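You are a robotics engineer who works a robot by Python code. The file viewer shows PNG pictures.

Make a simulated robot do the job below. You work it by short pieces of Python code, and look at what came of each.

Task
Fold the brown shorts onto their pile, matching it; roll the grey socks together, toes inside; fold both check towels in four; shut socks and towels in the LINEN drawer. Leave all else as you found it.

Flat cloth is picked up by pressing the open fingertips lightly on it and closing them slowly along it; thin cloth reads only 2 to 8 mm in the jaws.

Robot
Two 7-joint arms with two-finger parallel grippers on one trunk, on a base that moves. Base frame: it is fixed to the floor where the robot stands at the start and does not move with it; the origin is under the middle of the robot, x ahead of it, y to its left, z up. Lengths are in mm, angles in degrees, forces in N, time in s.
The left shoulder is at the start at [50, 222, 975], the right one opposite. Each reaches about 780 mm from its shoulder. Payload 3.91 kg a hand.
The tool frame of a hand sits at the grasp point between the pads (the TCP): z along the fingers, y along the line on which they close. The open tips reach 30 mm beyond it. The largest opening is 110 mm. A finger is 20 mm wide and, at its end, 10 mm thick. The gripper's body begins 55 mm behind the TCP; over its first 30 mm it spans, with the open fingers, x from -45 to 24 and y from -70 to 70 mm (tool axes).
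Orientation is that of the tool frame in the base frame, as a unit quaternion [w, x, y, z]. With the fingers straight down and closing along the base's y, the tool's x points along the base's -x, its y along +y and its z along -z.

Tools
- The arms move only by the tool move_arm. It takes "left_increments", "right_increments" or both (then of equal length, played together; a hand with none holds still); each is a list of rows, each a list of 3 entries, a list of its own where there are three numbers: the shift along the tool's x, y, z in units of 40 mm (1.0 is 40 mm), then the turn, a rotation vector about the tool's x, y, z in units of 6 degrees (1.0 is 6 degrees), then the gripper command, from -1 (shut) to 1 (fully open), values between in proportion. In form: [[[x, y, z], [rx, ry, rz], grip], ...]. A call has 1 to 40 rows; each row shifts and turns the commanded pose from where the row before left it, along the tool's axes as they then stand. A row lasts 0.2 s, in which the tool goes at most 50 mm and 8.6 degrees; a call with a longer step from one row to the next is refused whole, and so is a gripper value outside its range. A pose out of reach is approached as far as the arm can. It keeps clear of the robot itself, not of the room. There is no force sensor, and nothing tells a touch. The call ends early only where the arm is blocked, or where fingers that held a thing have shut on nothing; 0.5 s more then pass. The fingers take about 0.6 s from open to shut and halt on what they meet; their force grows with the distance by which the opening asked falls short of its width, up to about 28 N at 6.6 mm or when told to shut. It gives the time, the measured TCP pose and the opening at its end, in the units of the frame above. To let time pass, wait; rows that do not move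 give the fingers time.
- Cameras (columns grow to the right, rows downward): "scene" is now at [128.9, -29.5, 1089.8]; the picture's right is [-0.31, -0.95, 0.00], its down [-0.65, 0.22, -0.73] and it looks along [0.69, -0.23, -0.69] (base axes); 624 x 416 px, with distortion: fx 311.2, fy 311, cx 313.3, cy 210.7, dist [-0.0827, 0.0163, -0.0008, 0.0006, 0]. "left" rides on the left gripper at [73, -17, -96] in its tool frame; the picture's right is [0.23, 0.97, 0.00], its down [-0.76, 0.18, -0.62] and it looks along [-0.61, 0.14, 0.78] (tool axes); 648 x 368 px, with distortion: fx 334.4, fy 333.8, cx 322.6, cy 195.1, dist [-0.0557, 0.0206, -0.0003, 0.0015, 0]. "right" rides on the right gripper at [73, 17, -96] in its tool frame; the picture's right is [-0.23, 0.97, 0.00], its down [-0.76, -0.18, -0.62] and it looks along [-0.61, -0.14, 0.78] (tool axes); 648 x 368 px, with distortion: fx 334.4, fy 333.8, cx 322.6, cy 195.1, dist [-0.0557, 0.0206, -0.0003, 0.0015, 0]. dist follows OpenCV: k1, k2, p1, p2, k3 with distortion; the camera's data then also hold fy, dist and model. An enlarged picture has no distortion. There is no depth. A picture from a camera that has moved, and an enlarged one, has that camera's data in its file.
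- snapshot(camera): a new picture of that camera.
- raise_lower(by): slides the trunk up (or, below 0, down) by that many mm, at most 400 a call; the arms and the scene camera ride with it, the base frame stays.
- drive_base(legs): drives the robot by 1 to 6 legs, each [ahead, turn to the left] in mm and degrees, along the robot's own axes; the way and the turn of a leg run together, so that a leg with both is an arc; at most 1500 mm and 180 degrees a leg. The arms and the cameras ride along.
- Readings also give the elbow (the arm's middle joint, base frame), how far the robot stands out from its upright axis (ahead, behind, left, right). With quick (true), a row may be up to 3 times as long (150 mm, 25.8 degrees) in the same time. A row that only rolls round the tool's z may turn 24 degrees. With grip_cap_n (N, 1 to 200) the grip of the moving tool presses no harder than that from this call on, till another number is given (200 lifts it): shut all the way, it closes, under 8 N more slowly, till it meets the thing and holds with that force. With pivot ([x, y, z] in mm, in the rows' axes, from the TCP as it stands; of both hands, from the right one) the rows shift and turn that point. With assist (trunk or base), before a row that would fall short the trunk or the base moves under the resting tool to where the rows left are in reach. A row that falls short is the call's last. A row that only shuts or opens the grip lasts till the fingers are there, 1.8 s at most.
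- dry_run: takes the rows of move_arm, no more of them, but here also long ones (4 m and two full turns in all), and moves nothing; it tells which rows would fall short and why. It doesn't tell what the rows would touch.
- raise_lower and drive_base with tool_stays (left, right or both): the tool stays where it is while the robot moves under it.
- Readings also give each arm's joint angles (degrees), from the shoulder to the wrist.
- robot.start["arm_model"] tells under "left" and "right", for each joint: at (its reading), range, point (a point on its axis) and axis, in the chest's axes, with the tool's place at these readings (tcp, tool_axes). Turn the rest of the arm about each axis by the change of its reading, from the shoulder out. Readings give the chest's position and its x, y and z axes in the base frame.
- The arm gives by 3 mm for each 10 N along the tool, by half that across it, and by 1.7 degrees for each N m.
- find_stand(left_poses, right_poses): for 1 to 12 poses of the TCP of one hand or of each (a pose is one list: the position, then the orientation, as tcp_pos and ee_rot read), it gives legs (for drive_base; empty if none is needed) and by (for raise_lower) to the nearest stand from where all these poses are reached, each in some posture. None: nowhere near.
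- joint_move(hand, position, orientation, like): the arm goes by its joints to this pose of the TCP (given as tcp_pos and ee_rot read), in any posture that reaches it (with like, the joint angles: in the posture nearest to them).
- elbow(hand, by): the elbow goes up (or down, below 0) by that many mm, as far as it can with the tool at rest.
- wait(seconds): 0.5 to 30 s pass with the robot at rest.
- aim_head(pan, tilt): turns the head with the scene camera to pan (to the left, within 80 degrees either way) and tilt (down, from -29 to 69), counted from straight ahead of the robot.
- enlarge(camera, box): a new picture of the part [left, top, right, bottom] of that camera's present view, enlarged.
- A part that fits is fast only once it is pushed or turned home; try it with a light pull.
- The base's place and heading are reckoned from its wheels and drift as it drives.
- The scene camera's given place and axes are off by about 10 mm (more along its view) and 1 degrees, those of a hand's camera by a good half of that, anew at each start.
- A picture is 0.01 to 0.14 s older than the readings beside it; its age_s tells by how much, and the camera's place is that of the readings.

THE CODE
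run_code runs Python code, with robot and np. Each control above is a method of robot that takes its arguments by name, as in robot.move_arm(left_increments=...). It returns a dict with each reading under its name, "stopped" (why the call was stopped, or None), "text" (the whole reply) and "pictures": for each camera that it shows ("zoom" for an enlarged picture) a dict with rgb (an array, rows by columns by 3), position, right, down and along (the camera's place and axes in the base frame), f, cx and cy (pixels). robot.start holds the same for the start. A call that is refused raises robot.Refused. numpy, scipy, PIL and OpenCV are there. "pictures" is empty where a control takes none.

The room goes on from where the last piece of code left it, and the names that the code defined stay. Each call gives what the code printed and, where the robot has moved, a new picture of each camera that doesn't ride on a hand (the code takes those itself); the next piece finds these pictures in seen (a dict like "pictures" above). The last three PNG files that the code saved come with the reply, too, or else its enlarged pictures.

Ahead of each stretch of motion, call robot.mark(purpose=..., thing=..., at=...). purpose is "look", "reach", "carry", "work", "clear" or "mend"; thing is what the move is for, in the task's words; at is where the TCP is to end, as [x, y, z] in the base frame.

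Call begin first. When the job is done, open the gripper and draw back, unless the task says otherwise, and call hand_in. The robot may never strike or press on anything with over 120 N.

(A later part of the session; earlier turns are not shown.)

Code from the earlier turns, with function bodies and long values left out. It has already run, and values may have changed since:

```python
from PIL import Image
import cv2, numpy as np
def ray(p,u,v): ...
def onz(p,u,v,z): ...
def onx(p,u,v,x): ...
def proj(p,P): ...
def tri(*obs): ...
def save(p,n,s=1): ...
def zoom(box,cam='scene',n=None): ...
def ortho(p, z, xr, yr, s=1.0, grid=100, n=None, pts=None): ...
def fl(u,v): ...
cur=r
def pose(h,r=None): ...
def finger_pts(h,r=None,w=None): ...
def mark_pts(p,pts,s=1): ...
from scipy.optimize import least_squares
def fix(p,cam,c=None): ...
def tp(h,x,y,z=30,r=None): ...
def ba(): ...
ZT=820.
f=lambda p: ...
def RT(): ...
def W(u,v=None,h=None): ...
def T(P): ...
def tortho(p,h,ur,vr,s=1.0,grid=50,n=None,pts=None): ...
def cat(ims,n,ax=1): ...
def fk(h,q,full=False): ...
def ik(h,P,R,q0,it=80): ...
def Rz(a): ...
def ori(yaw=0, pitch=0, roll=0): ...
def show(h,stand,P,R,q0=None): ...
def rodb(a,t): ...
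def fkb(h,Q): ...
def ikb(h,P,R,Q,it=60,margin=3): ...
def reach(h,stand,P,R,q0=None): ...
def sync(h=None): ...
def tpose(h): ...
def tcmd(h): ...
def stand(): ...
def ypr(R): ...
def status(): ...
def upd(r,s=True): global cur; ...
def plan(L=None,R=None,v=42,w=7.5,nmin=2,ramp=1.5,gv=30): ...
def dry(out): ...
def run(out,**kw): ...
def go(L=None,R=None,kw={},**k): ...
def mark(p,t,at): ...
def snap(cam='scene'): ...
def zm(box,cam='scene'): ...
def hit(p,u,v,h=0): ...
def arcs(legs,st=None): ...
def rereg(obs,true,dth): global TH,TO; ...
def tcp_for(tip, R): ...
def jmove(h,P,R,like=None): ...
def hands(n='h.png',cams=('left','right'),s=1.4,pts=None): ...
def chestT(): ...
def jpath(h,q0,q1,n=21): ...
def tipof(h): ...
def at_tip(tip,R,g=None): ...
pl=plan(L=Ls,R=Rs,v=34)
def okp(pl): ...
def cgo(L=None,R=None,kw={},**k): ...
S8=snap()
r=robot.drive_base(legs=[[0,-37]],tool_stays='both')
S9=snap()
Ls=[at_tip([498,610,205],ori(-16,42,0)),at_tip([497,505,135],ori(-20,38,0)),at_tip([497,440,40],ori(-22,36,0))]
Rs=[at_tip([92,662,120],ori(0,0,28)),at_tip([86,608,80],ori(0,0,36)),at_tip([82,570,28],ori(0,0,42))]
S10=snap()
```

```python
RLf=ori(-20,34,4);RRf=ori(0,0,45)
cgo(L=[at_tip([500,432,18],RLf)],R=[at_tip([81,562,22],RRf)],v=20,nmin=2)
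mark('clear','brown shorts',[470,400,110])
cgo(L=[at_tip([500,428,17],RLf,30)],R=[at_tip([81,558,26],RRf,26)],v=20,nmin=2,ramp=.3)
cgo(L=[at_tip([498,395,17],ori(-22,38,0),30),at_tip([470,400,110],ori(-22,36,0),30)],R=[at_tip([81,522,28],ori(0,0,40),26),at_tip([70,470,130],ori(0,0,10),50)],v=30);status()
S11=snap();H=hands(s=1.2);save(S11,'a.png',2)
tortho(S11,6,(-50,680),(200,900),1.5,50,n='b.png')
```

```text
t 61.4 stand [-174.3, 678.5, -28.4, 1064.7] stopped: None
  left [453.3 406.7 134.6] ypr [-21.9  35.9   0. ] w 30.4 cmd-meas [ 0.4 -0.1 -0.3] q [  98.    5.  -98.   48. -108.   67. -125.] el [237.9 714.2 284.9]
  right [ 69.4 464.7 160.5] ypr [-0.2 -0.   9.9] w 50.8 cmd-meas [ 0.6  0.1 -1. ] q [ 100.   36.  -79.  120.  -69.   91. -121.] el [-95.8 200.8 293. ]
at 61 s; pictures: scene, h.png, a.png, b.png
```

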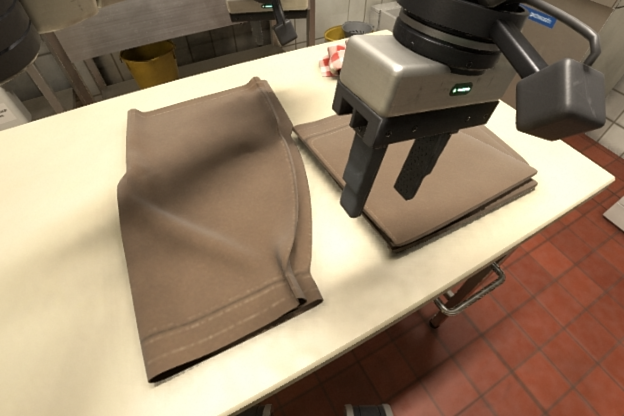

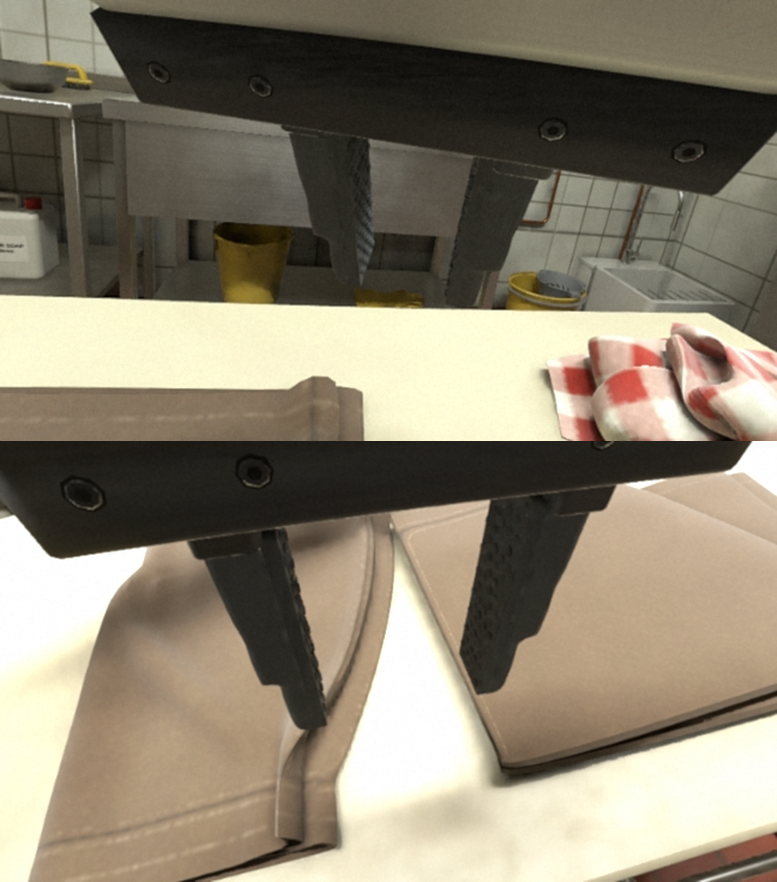

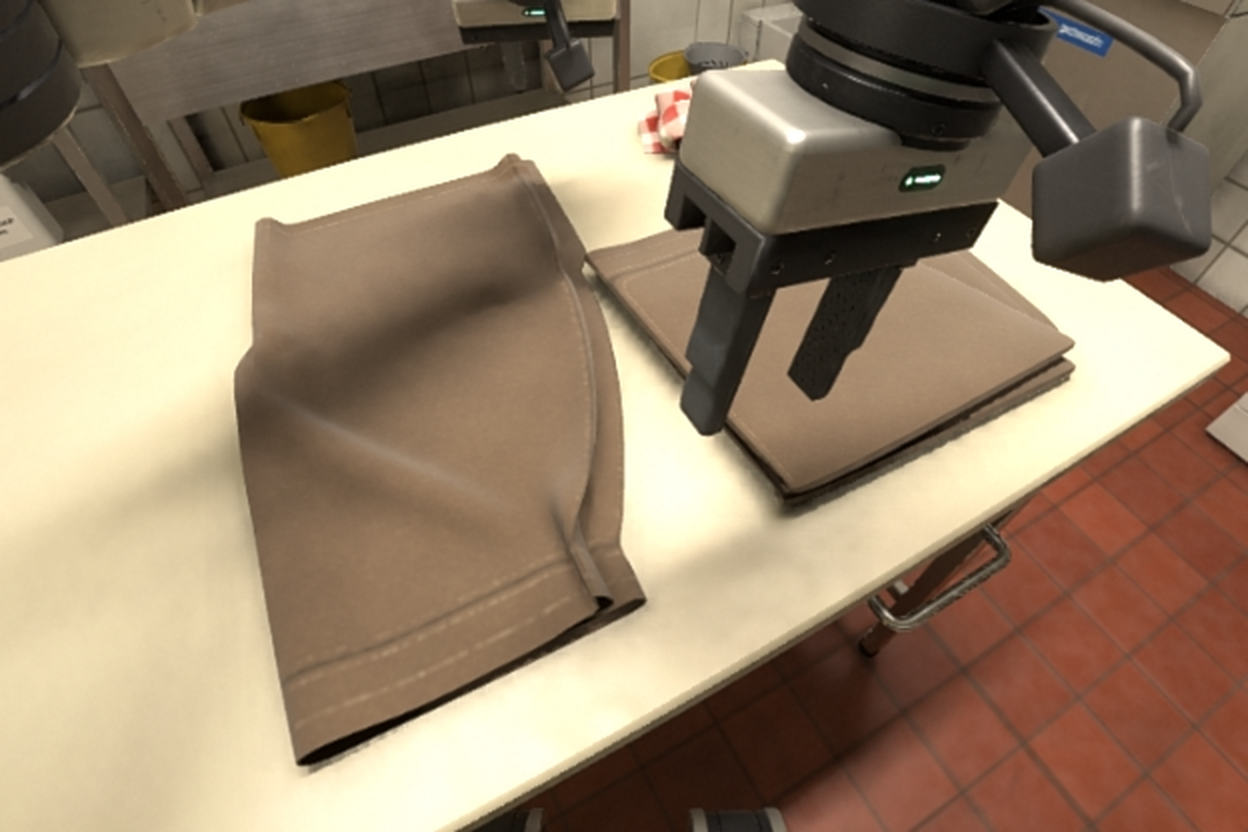

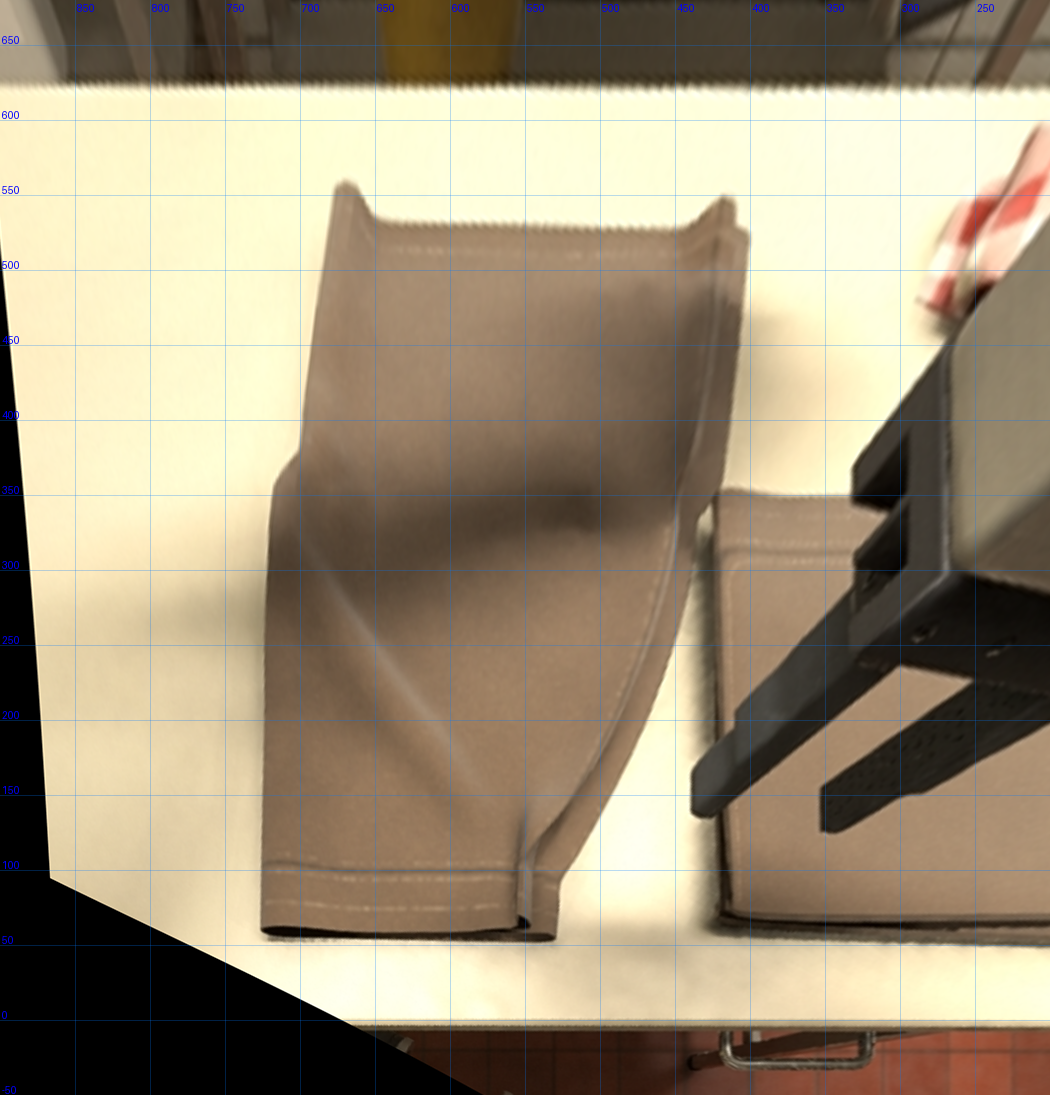

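```python
def rel(P,R,st_goal):
    # pose that, after driving to st_goal with the hands riding along, becomes (P,R)
    st=stand();M=Rz(st[2]-st_goal[2]);p=M@(np.array(P,float)-[st_goal[0],st_goal[1],0])+[st[0],st[1],0]
    return p,M@R
G=(-230,480,0)
RWL=ori(-90,7,6);RWR=ori(90,7,-6)
print(RWL[:,2],RWL[:,1],RWR[:,2],RWR[:,1])
a=rel([85,715,150],RWL,G);b=rel([85,545,150],RWR,G)
pl=plan(L=[([330,640,165],ori(-65,20,0),45),(a[0],a[1],58)],R=[([90,520,155],ori(28,0,0),54),(b[0],b[1],58)],w=8.2,v=46)
print(a[0],b[0],len(pl['left'][0]),okp(pl))
def f_(x): return np.append(arcs([(x[0],x[1]),(x[2],x[3]),(0,x[4])])-G,[0.05*(x[0]+150),0.05*(x[1]+45),0.05*(x[4]-55)])
x=least_squares(f_,[-150,-45,300,20,55]).x;legs=[[x[0],x[1]],[x[2],x[3]],[0,x[4]]];legs=[[float(round(i,1)) for i in l] for l in legs];print(legs,arcs(legs[:1]),arcs(legs[:2]),arcs(legs))
```

```text
[ 0.1 -0.1 -1. ] [1.  0.  0.1] [ 0.1  0.1 -1. ] [-1.   0.  -0.1]
DRY: left hand would fall short: row 10, 11, 12, 13, 14, 15 (row 10: joint 7 at its end (1 is at the shoulder); short by 22.0 mm and 7.0 degrees; another posture of the arm reaches the last pose; with assist the robot looks for a place from which the rows are in reach)
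[214.6 735.4 150. ] [133.7 585.9 150. ] 16 False
[[-154.4, -60.9], [325.3, 5.9], [0.0, 83.4]] [-250.5  804.5  -89.3] [-229.8  480.   -83.4] [-229.8  480.     0. ]
at 61 s; pictures: scene
```

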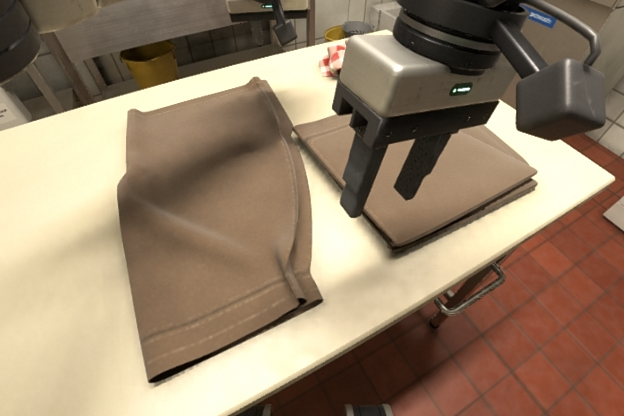

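```python
def flip(q):
    q=np.array(q,float);q[4]+=180 if q[4]<0 else -180;q[5]*=-1;q[6]+=180 if q[6]<0 else -180;return q
qa=show('left',stand(),a[0],a[1],[100,60,-92,120,100,-90,-20]);qb=show('right',stand(),b[0],b[1],[100,30,-92,110,100,-90,0])
for h,q in(('left',qa),('right',qb)):
    p,r,_=jpath(h,np.array(cur[h+'_joint angles']),q);d=(p[-1]-p[0]);d/=np.linalg.norm(d);print(h,'dev',np.linalg.norm(np.cross(p-p[0],d),axis=1).max().round(),p[::4])
for zc,ul,dv,h,rl in[(1065,75,0,32,6),(1225,75,0,32,6),(1225,300,0,400,0),(1225,380,-150,530,0),(1225,330,-303,500,0),(1225,70,-303,310,0),(1225,280,-303,75,-20),(1100,280,-303,75,-20)]:
    st=(-230,480,0,zc);print(st)
    show('left',st,[ul,705+dv,h],ori(-90,7,rl),qa);show('right',st,[ul,560+dv,h],ori(90,7,-rl),qb)
```

```text
left [214.6 735.4 150. ] q [111.  73. -90. 134. 106. -91. -28.] err 0 0 sh [-25. 850. 245.] el [ 195. 1048.  282.] wr [208. 765. 338.]
right [133.7 585.9 150. ] q [109.   8. -89. 109. 102. -82.  11.] err 0 0 sh [-236.  459.  245.] el [  0. 306. 343.] wr [105. 575. 338.]
left dev 221.0 [[455.4 409.6 134.6]
 [371.1 352.4 203.5]
 [370.3 388.4 329.3]
 [421.7 487.  342.5]
 [381.4 599.8 235.6]
 [214.6 735.4 150. ]]
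right dev 219.0 [[ 71.8 466.4 160.5]
 [ 52.4 612.9 240.1]
 [106.6 676.6 343.7]
 [206.8 671.8 344.8]
 [232.7 636.1 237.8]
 [133.7 585.9 150. ]]
(-230, 480, 0, 1065)
left [ 75 705  32] q [ 86.  74. -92. 140.  82. -78. -24.] err 0 0 sh [-180.  702.  245.] el [-80. 983. 237.] wr [ 55. 728. 220.]
right [ 75 560  32] q [ 91.   4. -96. 111.  81. -79.  17.] err 0 0 sh [-180.  258.  245.] el [118. 256. 248.] wr [ 55. 537. 220.]
(-230, 480, 0, 1225)
left [ 75 705  32] q [ 52.  66. -90. 126.  53. -63. -24.] err 0 0 sh [-180.  702.  405.] el [-72. 967. 320.] wr [ 55. 728. 220.]
right [ 75 560  32] q [  64.    4. -102.   99.   55.  -75.   11.] err 0 0 sh [-180.  258.  405.] el [ 87. 255. 273.] wr [ 55. 537. 220.]
(-230, 480, 0, 1225)
left [300 705 400] q [ 117.   35. -101.   65.  114.  -99.  -58.] err 0 0 sh [-180.  702.  405.] el [ 51. 855. 517.] wr [300. 728. 589.]
right [300 560 400] q [ 110.  -20.  -85.   18.  104. -103.  -49.] err 0 0 sh [-180.  258.  405.] el [ 76. 377. 501.] wr [300. 537. 589.]
(-230, 480, 0, 1225)
left [380 555 530] q [ 120.   -7.  -83.    7.   99. -110.  -70.] err 43 8 sh [-180.  702.  405.] el [ 72. 644. 554.] wr [317. 594. 698.]
right [380 410 530] q [ 121.   -8.  -89.    6.  106. -110.  -70.] err 45 8 sh [-180.  258.  405.] el [ 71. 319. 554.] wr [316. 371. 698.]
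(-230, 480, 0, 1225)
left [330 402 500] q [ 115.  -14.  -67.   24.   89. -106.  -46.] err 40 8 sh [-180.  702.  405.] el [ 75. 614. 533.] wr [279. 463. 670.]
right [330 257 500] q [ 125.   10. -127.   20.  136. -112.  -81.] err 0 0 sh [-180.  258.  405.] el [ 69. 221. 565.] wr [330. 234. 689.]
(-230, 480, 0, 1225)
left [ 70 402 310] q [110.   6. -90. 106. 109. -80.  10.] err 0 0 sh [-180.  702.  405.] el [ 99. 712. 509.] wr [ 70. 425. 499.]
right [ 70 257 310] q [108.  70. -88. 134. 111. -93. -24.] err 0 0 sh [-180.  258.  405.] el [-66. -15. 444.] wr [ 70. 234. 499.]
(-230, 480, 0, 1225)
left [280 402  75] q [ 75. -15. -97.  22. 105. -84. -52.] err 22 3 sh [-180.  702.  405.] el [ 92. 605. 330.] wr [322. 446. 258.]
right [280 257  75] q [ 76.  27. -95.  50. 102. -89. -67.] err 0 0 sh [-180.  258.  405.] el [ 85. 139. 337.] wr [345. 234. 252.]
(-230, 480, 0, 1100)
left [280 402  75] q [ 87. -20. -89.  16. 105. -98. -52.] err 4 1 sh [-180.  702.  280.] el [ 92. 582. 266.] wr [338. 430. 253.]
right [280 257  75] q [ 91.  32. -98.  61. 110. -98. -60.] err 0 0 sh [-180.  258.  280.] el [ 83. 116. 282.] wr [345. 234. 252.]
at 61 s; pictures: none, as the robot has not moved
```

```python
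RWL=ori(-90,9,6);RWR=ori(-90,-9,6)
a=rel([85,722,150],RWL,G);b=rel([85,545,150],RWR,G)
mark('reach','brown shorts, waistband',[85,722,150])
done=False
for tgt in [a[0],a[0]+[40,40,30],a[0]+[80,0,80]]:
    try:
        jmove('left',tgt,a[1],like=[111,73,-90,130,106,-91,-28]);done=True;print('ok',tgt);break
    except robot.Refused as e: print(tgt,e)
status()
if done:
    pl=plan(R=[(b[0],b[1],58)],L=[(a[0],a[1],58)],w=8.3);print(len(pl['right'][0]),okp(pl))
H=hands(s=1.2)
```

```text
ok [217.9 741.6 150. ]
t 66.7 stand [-174.3, 678.5, -28.4, 1064.8] stopped: None
  left [217.9 741.5 150.3] ypr [-118.3    8.9    6. ] w 30.4 cmd-meas [0. 0. 0.] q [106.  76. -85. 134. 107. -91. -31.] el [ 187.4 1056.5  272. ]
  right [ 69.5 464.7 160.1] ypr [-0.2 -0.1  9.9] w 50.8 cmd-meas [ 0.5  0.1 -0.6] q [ 100.   36.  -80.  120.  -69.   91. -121.] el [-95.8 200.8 293. ]
16 True
at 67 s; pictures: scene, h.png
```

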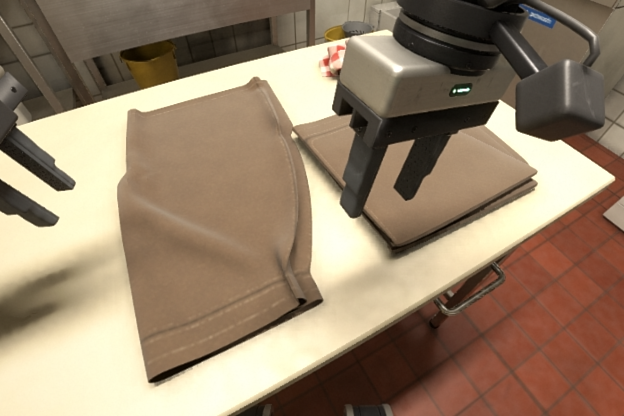

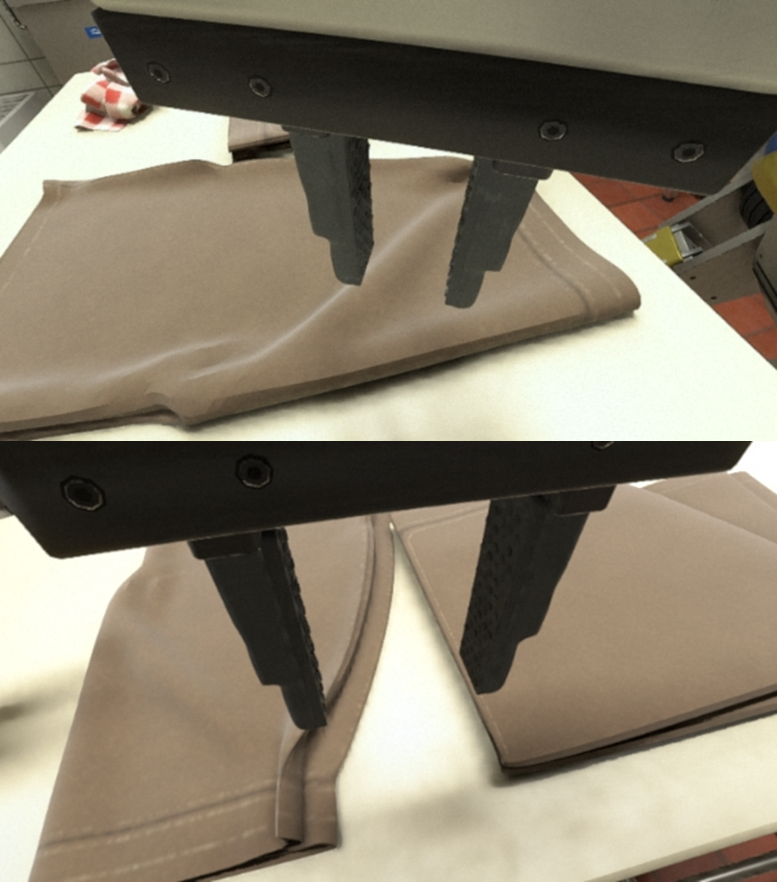

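```python
z=zm([0,70,200,220],'left');Image.fromarray(z['rgb'][::-1,::-1]).resize((1296,744),Image.LANCZOS).save('a.png');print(z['rgb'].shape)
p=H['left']
def robrel(P):
    st=stand();return Rz(-st[2])@(T(P)-[st[0],st[1],0])+[0,0,ZT]
for n,(u,v) in dict(caster=(668,243),beam_end=(690,300),right=(777,200),low=(777,290)).items():
    uu,vv=647-u/1.2,367-v/1.2
    print(n,[robrel(onz(p,uu,vv,zz)) for zz in(0,100,200,400,600)])
```

```text
(372, 648, 3)
caster [array([-384.5, -817.9,    0. ]), array([-320.5, -709.1,  100. ]), array([-256.4, -600.3,  200. ]), array([-128.4, -382.7,  400. ]), array([  -0.3, -165.2,  600. ])]
beam_end [array([-384.4, -569.5,    0. ]), array([-320.4, -484.2,  100. ]), array([-256.3, -398.8,  200. ]), array([-128.3, -228.1,  400. ]), array([ -0.2, -57.4, 600. ])]
right [array([ -862. , -1135.8,     0. ]), array([-752.9, -997. ,  100. ]), array([-643.8, -858.2,  200. ]), array([-425.6, -580.7,  400. ]), array([-207.4, -303.1,  600. ])]
low [array([-658.5, -656.6,    0. ]), array([-568.6, -563. ,  100. ]), array([-478.7, -469.5,  200. ]), array([-298.9, -282.3,  400. ]), array([-119.1,  -95.2,  600. ])]
at 67 s; pictures: a.png
```

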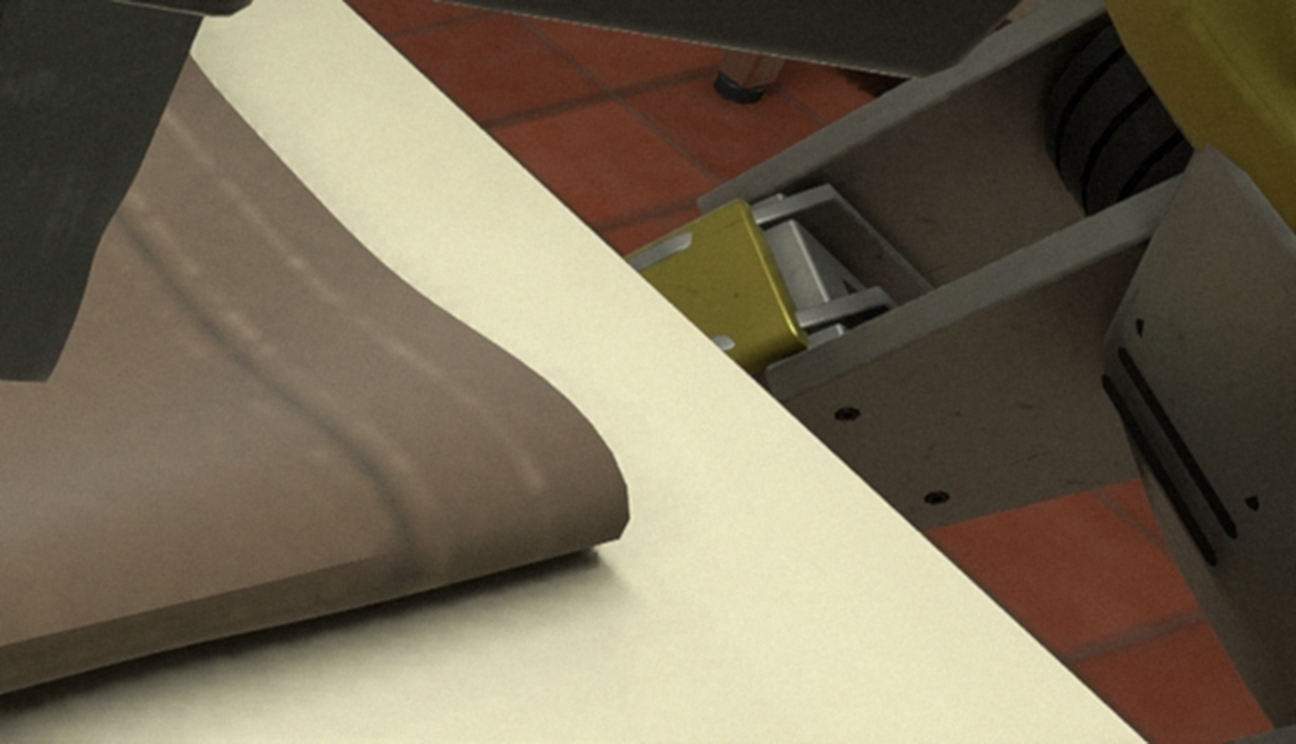

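```python
HB=H
run(pl)
def f_(x): return np.append(arcs([(-70,-10),(x[0],x[1]),(x[2],x[3]),(0,x[4])])-G,[0.05*(x[0]+100),0.05*(x[1]+45),0.05*(x[4]-65)])
x=least_squares(f_,[-100,-45,300,20,55]).x;legs=[[-70,-10],[x[0],x[1]],[x[2],x[3]],[0,x[4]]];legs=[[float(round(i,1)) for i in l] for l in legs];print(legs,[arcs(legs[:i]) for i in(1,2,3,4)])
upd(robot.drive_base(legs=legs));status();print(cur['stands out'])
S12=snap();H=hands(s=1.5);save(S12,'a.png',2)
tortho(S12,2,(-50,680),(50,900),1.3,50,n='b.png')
```

```text
[[-70.0, -10.0], [-101.0, -51.5], [329.0, 15.6], [0.0, 74.2]] [array([-232.7,  717. ,  -38.4]), array([-275.2,  804.8,  -89.9]), array([-230.2,  480. ,  -74.3]), array([-230.2,  480. ,   -0.1])]
t 78.7 stand [-225.9, 480.5, -0.6, 1064.7] stopped: None
  left [ 88.9 719.8 150. ] ypr [-90.4   8.9   6.1] w 57.4 cmd-meas [0. 0. 0.] q [106.  76. -85. 134. 106. -91. -30.] el [-85.4 984.  271. ]
  right [ 87.3 543.3 150.5] ypr [-90.4  -8.7   5.9] w 56.8 cmd-meas [0. 0. 0.] q [113.   9. -92. 110. -75.  76.  10.] el [ 92.3 227.9 362. ]
[390.0, 290.0, 570.0, 300.0]
at 79 s; pictures: scene, h.png, a.png, b.png
```

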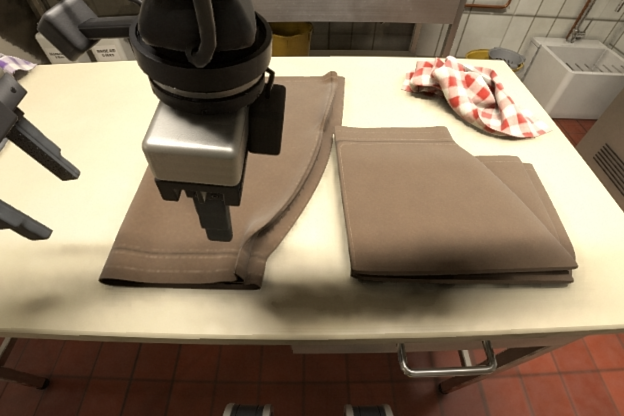

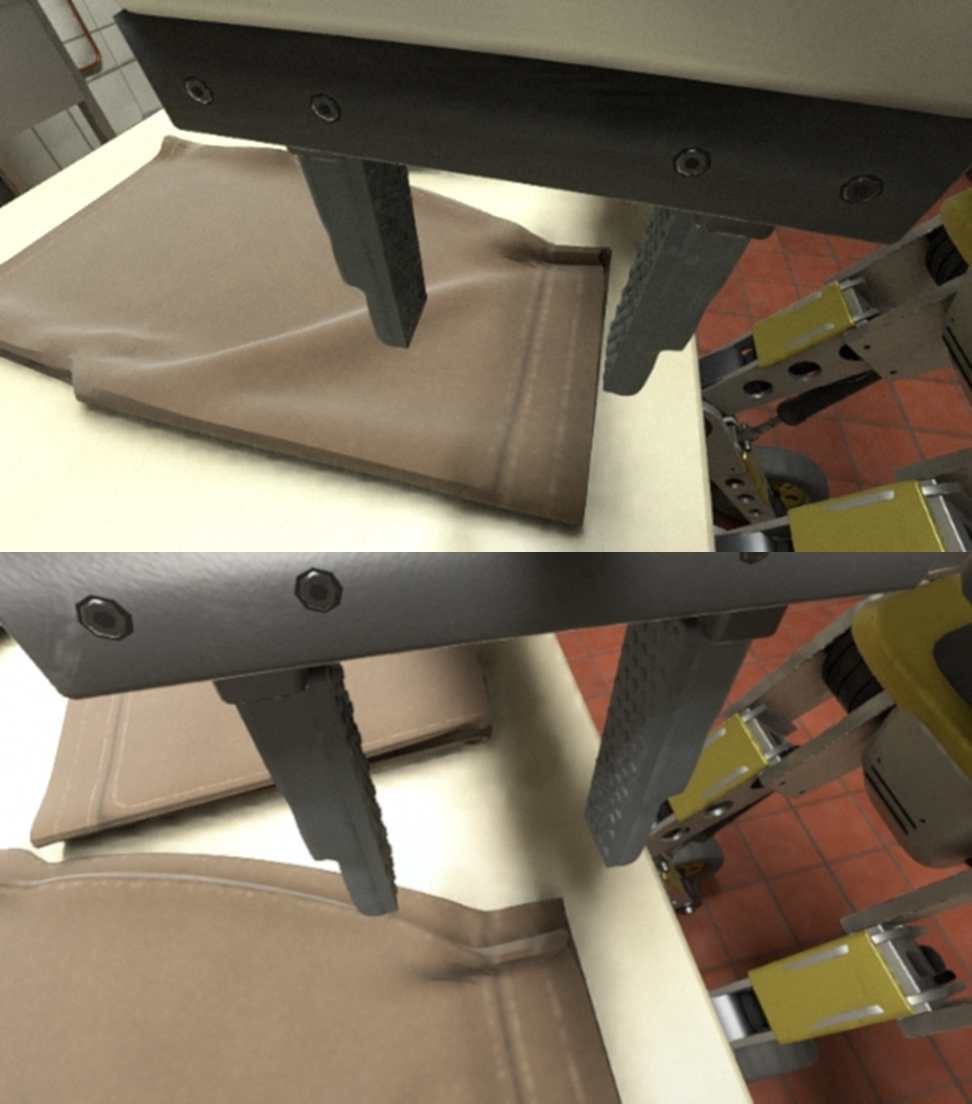

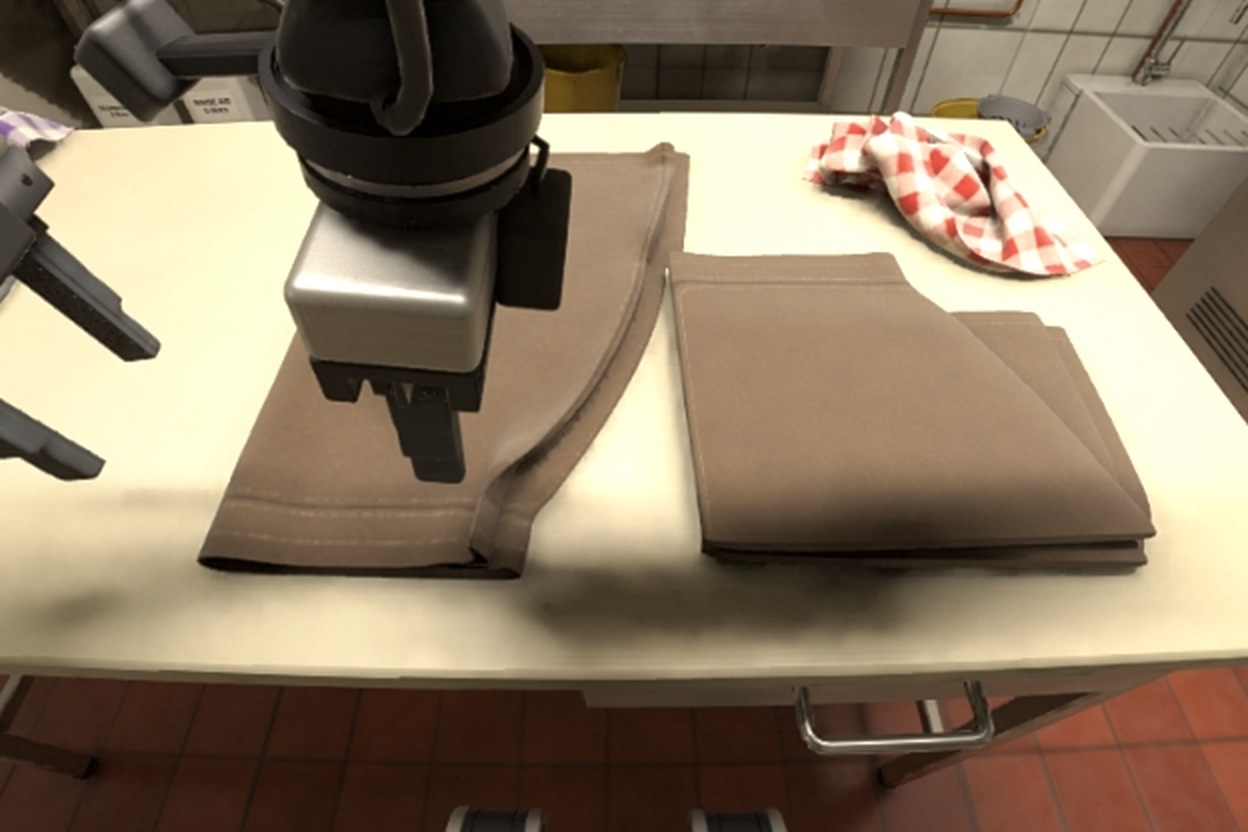

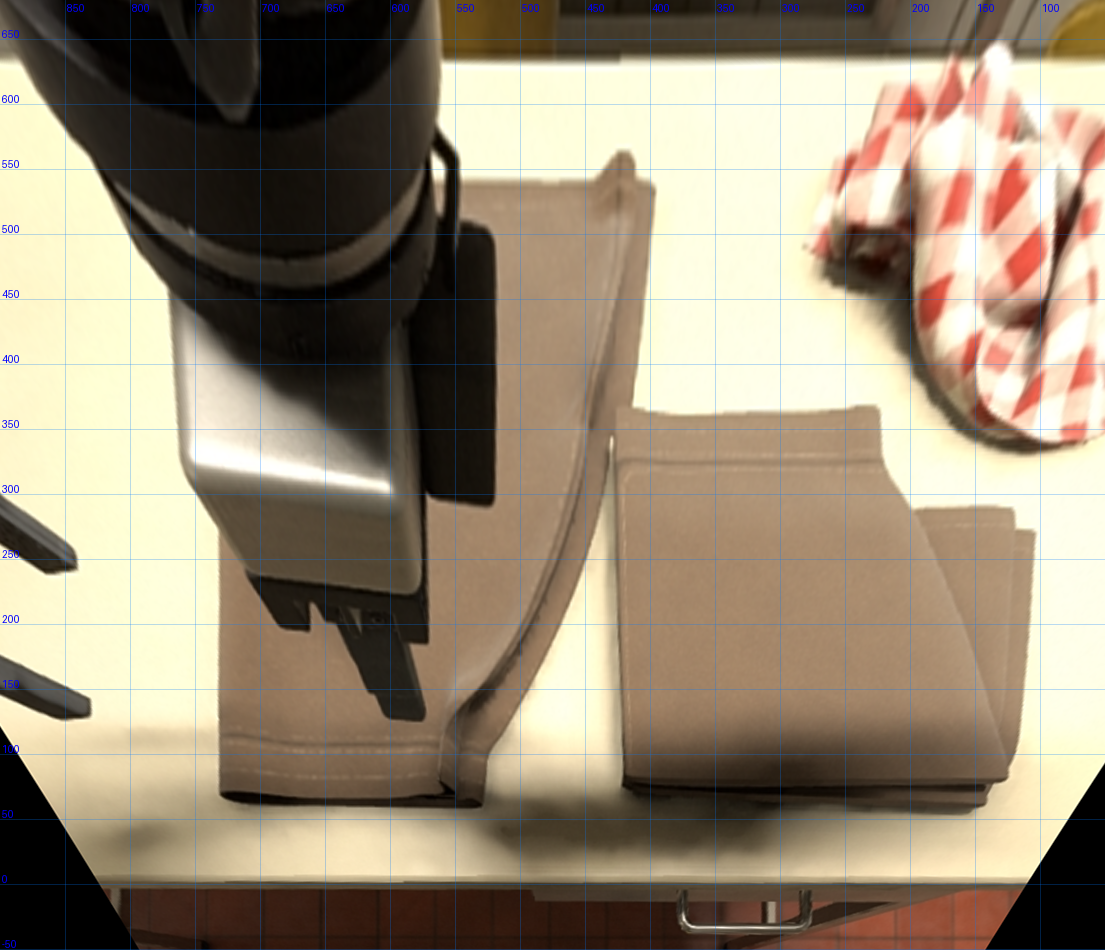

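```python
RWL=ori(-90,7,6);RWR=ori(-90,-7,6)
tl=np.array([78,708,0.]);tr=np.array([78,560,0.])
mark('reach','brown shorts, waistband',tl+[0,0,30])
cgo(L=[at_tip(tl+[0,0,40],RWL,58),at_tip(tl+[0,0,2.5],RWL,58)],R=[at_tip(tr+[0,0,40],RWR,58),at_tip(tr+[0,0,2.5],RWR,58)],v=[36,16]);status()
H=hands(s=1.5);S13=snap();save(zm([60,170,330,330]),'a.png',2)
```

```text
t 80.2 stand [-225.9, 480.5, -0.6, 1065.0] stopped: None
  left [ 74.8 711.8  34.8] ypr [-90.2   7.1   6.1] w 57.4 cmd-meas [ 0.1 -0.2 -2.7] q [ 89.  77. -95. 141.  83. -77. -26.] el [-87.7 985.7 242. ]
  right [ 75.1 556.6  34.9] ypr [-90.2  -7.    6.2] w 56.8 cmd-meas [-0.2 -0.2 -2.8] q [ 104.    2. -105.  111.  -90.   67.   18.] el [110.6 264.4 310. ]
at 80 s; pictures: scene, h.png, a.png
```

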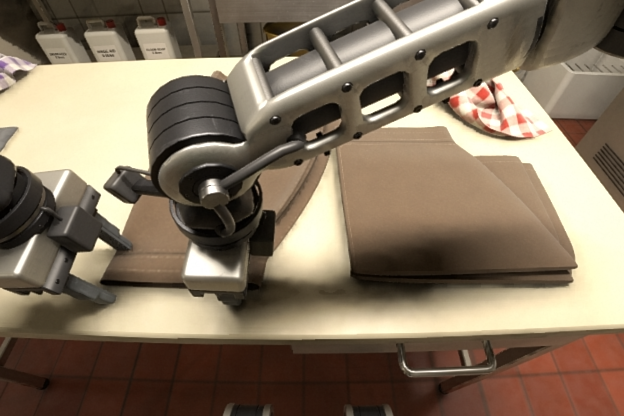

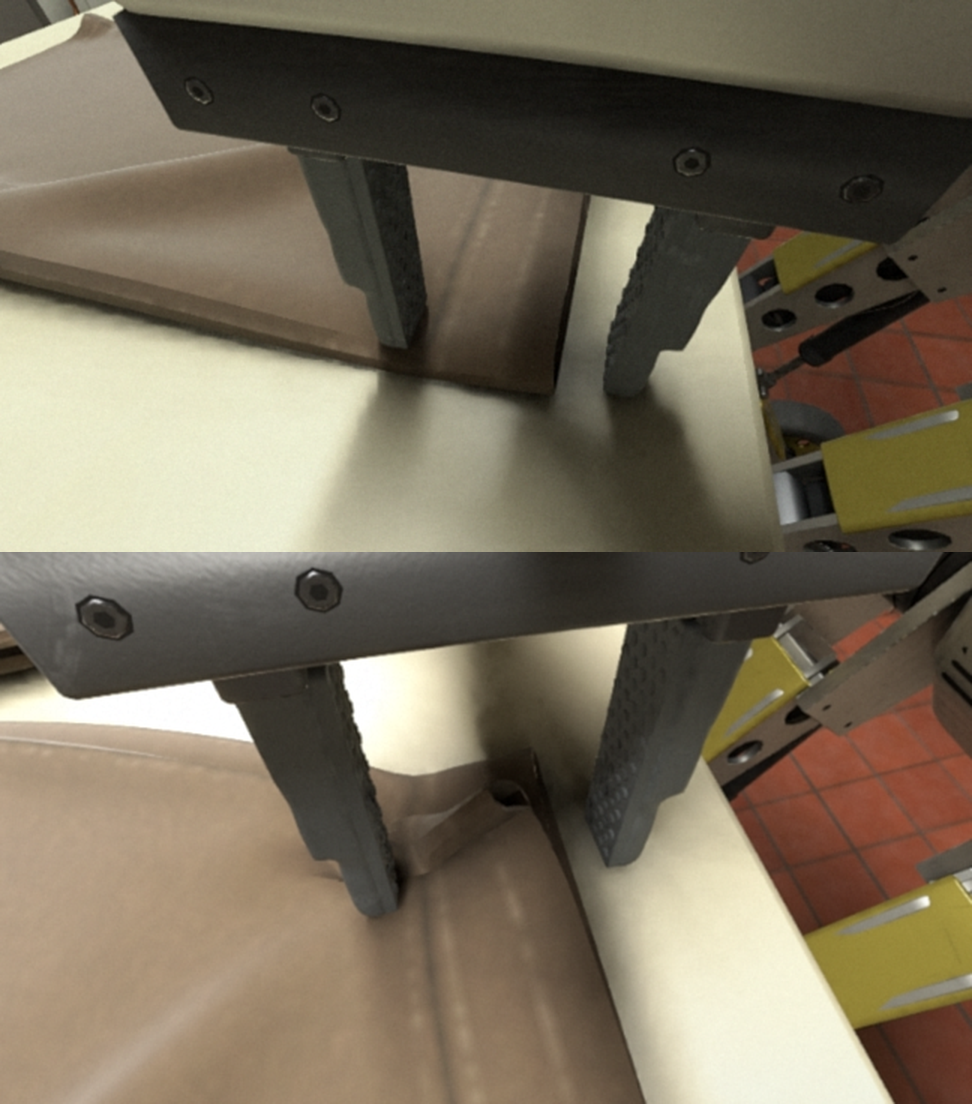

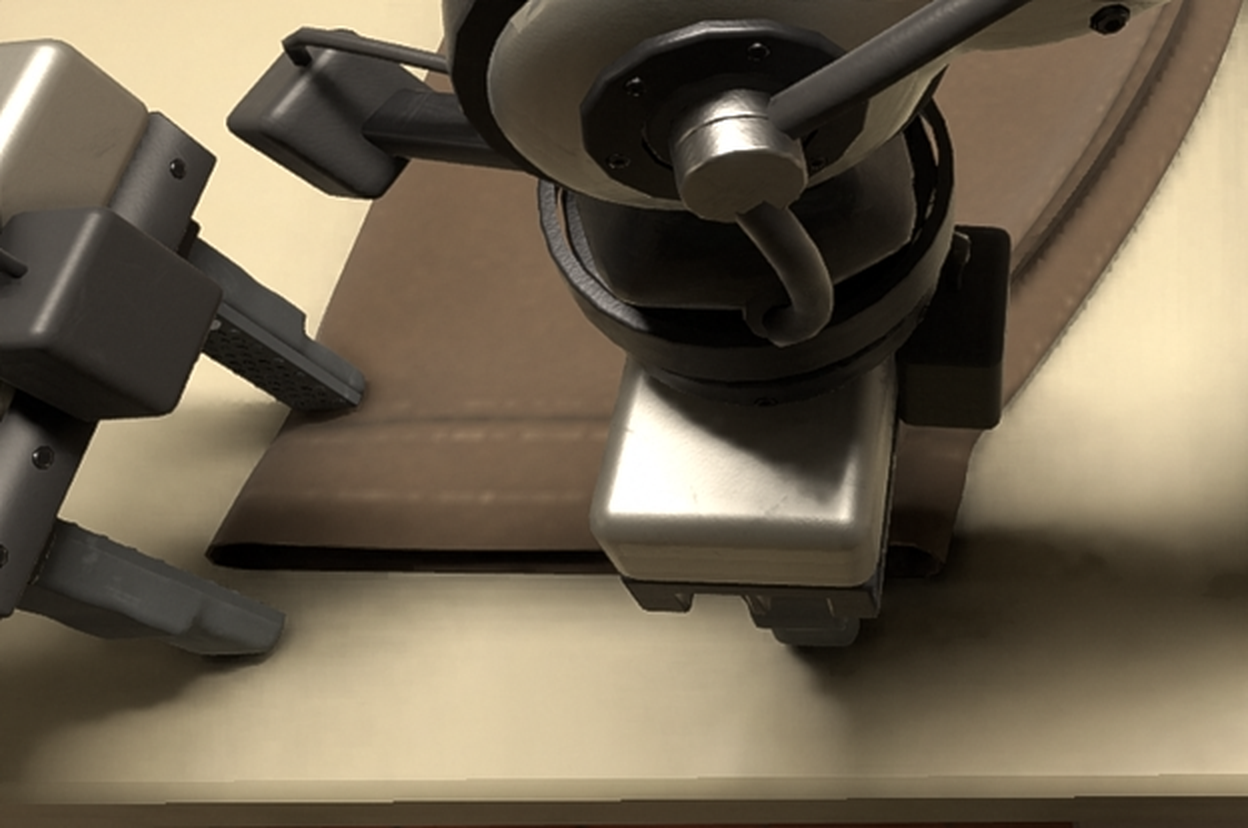

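```python
RWL2=ori(-90,7,12);RWR2=ori(-90,-7,12)
go(L=[at_tip(tl+[2,0,1.5],RWL,30),at_tip(tl+[4,0,1],RWL2,0)],R=[at_tip(tr+[2,0,1.5],RWR,30),at_tip(tr+[4,0,1],RWR2,0)],gv=11,ramp=0.3);status()
H0=hands('c.png',s=1.2)
if min(cur['left_width'],cur['right_width'])>2:
    mark('carry','brown shorts',[110,708,120])
    cgo(L=[at_tip(tl+[8,0,30],RWL2),at_tip(tl+[30,0,90],ori(-90,7,14))],R=[at_tip(tr+[8,0,30],RWR2),at_tip(tr+[30,0,90],ori(-90,-7,14))],v=25);status()
H=hands(s=1.5);save(zm([40,120,340,330]),'a.png',2)
```

```text
t 82.0 stand [-225.9, 480.5, -0.6, 1064.7] stopped: None
  left [ 77.2 710.8  33.5] ypr [-90.1   7.4  11.9] w 7.9 cmd-meas [-1.4  0.9 -3.4] q [ 88.  79. -95. 144.  76. -74. -24.] el [-98.4 989.  240. ]
  right [ 75.2 557.4  34.7] ypr [-90.1  -7.3  12.5] w 12.9 cmd-meas [ 0.6 -1.1 -4.6] q [ 106.   -0. -106.  114.  -97.   67.   25.] el [107.2 272.9 319. ]
t 83.7 stand [-225.9, 480.5, -0.6, 1064.7] stopped: None
  left [100.3 711.  118.5] ypr [-90.    7.1  14.1] w 6.6 cmd-meas [0.5 0.7 0.4] q [103.  76. -89. 140.  93. -84. -26.] el [-85.4 984.  265. ]
  right [101.2 556.8 118.7] ypr [-89.9  -7.2  14.1] w 8.2 cmd-meas [-0.4 -0.5  0.2] q [113.   4. -98. 110. -86.  73.  15.] el [ 94.3 252.5 360. ]
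at 84 s; pictures: scene, c.png, h.png, a.png
```

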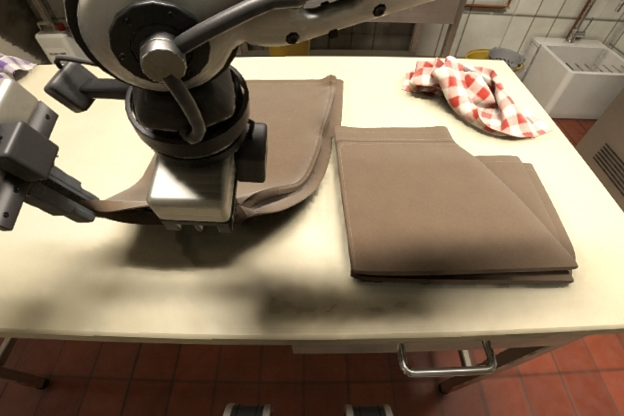

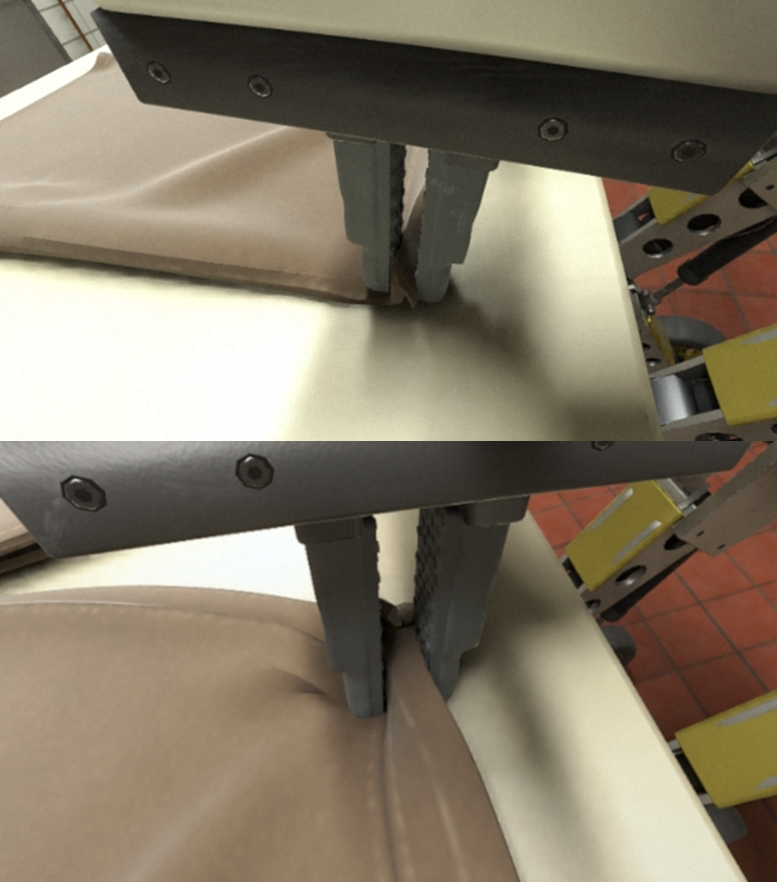

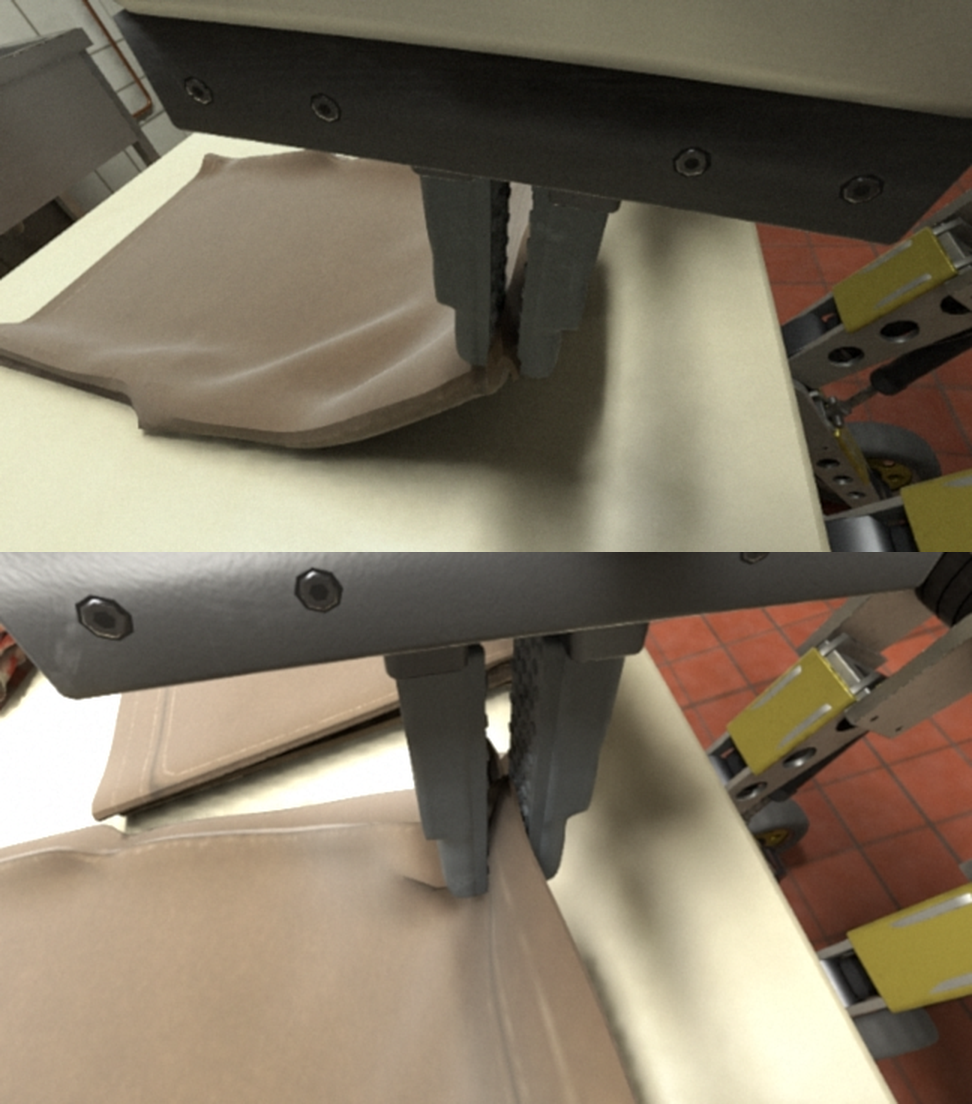

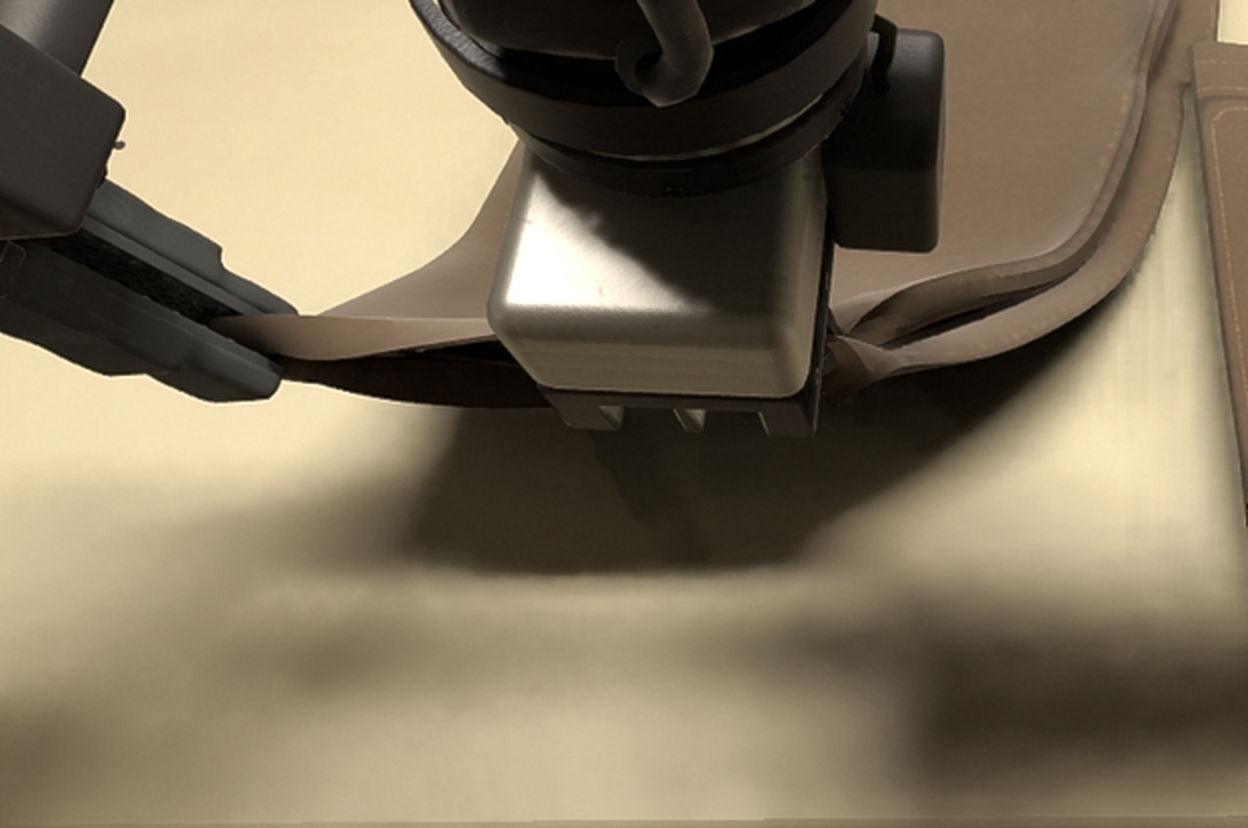

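```python
def both(u,dv,h,rl,sep=148,pit=7): return at_tip([u,634+dv+sep/2,h],ori(-90,pit,rl)),at_tip([u,634+dv-sep/2,h],ori(-90,-pit,rl))
def gob(ws,**k):
    x=[both(*w) for w in ws];return cgo(L=[i[0] for i in x],R=[i[1] for i in x],**k)
mark('carry','brown shorts',[290,640,520])
gob([(215,20,150,20)],v=34)
upd(robot.raise_lower(by=165));status()
gob([(275,20,410,28),(290,10,500,34)],v=30);status()
S14=snap();save(S14,'a.png',2);H=hands(s=1.5)
```

```text
t 88.1 stand [-225.9, 480.5, -0.6, 1228.8] stopped: None
  left [205.2 731.3 341.5] ypr [-90.3   6.9  19.9] w 6.3 cmd-meas [0. 0. 0.] q [106.  67. -86. 117.  93. -86. -40.] el [-42.7 964.7 447. ]
  right [205.1 577.  341.1] ypr [-89.7  -7.1  19.8] w 8.2 cmd-meas [0. 0. 0.] q [115.   1. -97.  87. -84.  76.  -5.] el [ 89.6 269.  533. ]
t 90.5 stand [-225.9, 480.5, -0.6, 1228.9] stopped: None
  left [273.  720.7 525.6] ypr [-89.5   7.3  34.1] w 6.3 cmd-meas [ 0.3  1.  -0.9] q [120.  50. -78.  91.  92. -94. -48.] el [  3.1 914.5 516. ]
  right [272.1 566.  525.4] ypr [-90.   -6.9  34. ] w 8.2 cmd-meas [ 1.3  0.3 -0.7] q [128.  -4. -90.  60. -83.  86. -26.] el [ 51. 294. 592.]
at 91 s; pictures: scene, a.png, h.png
```

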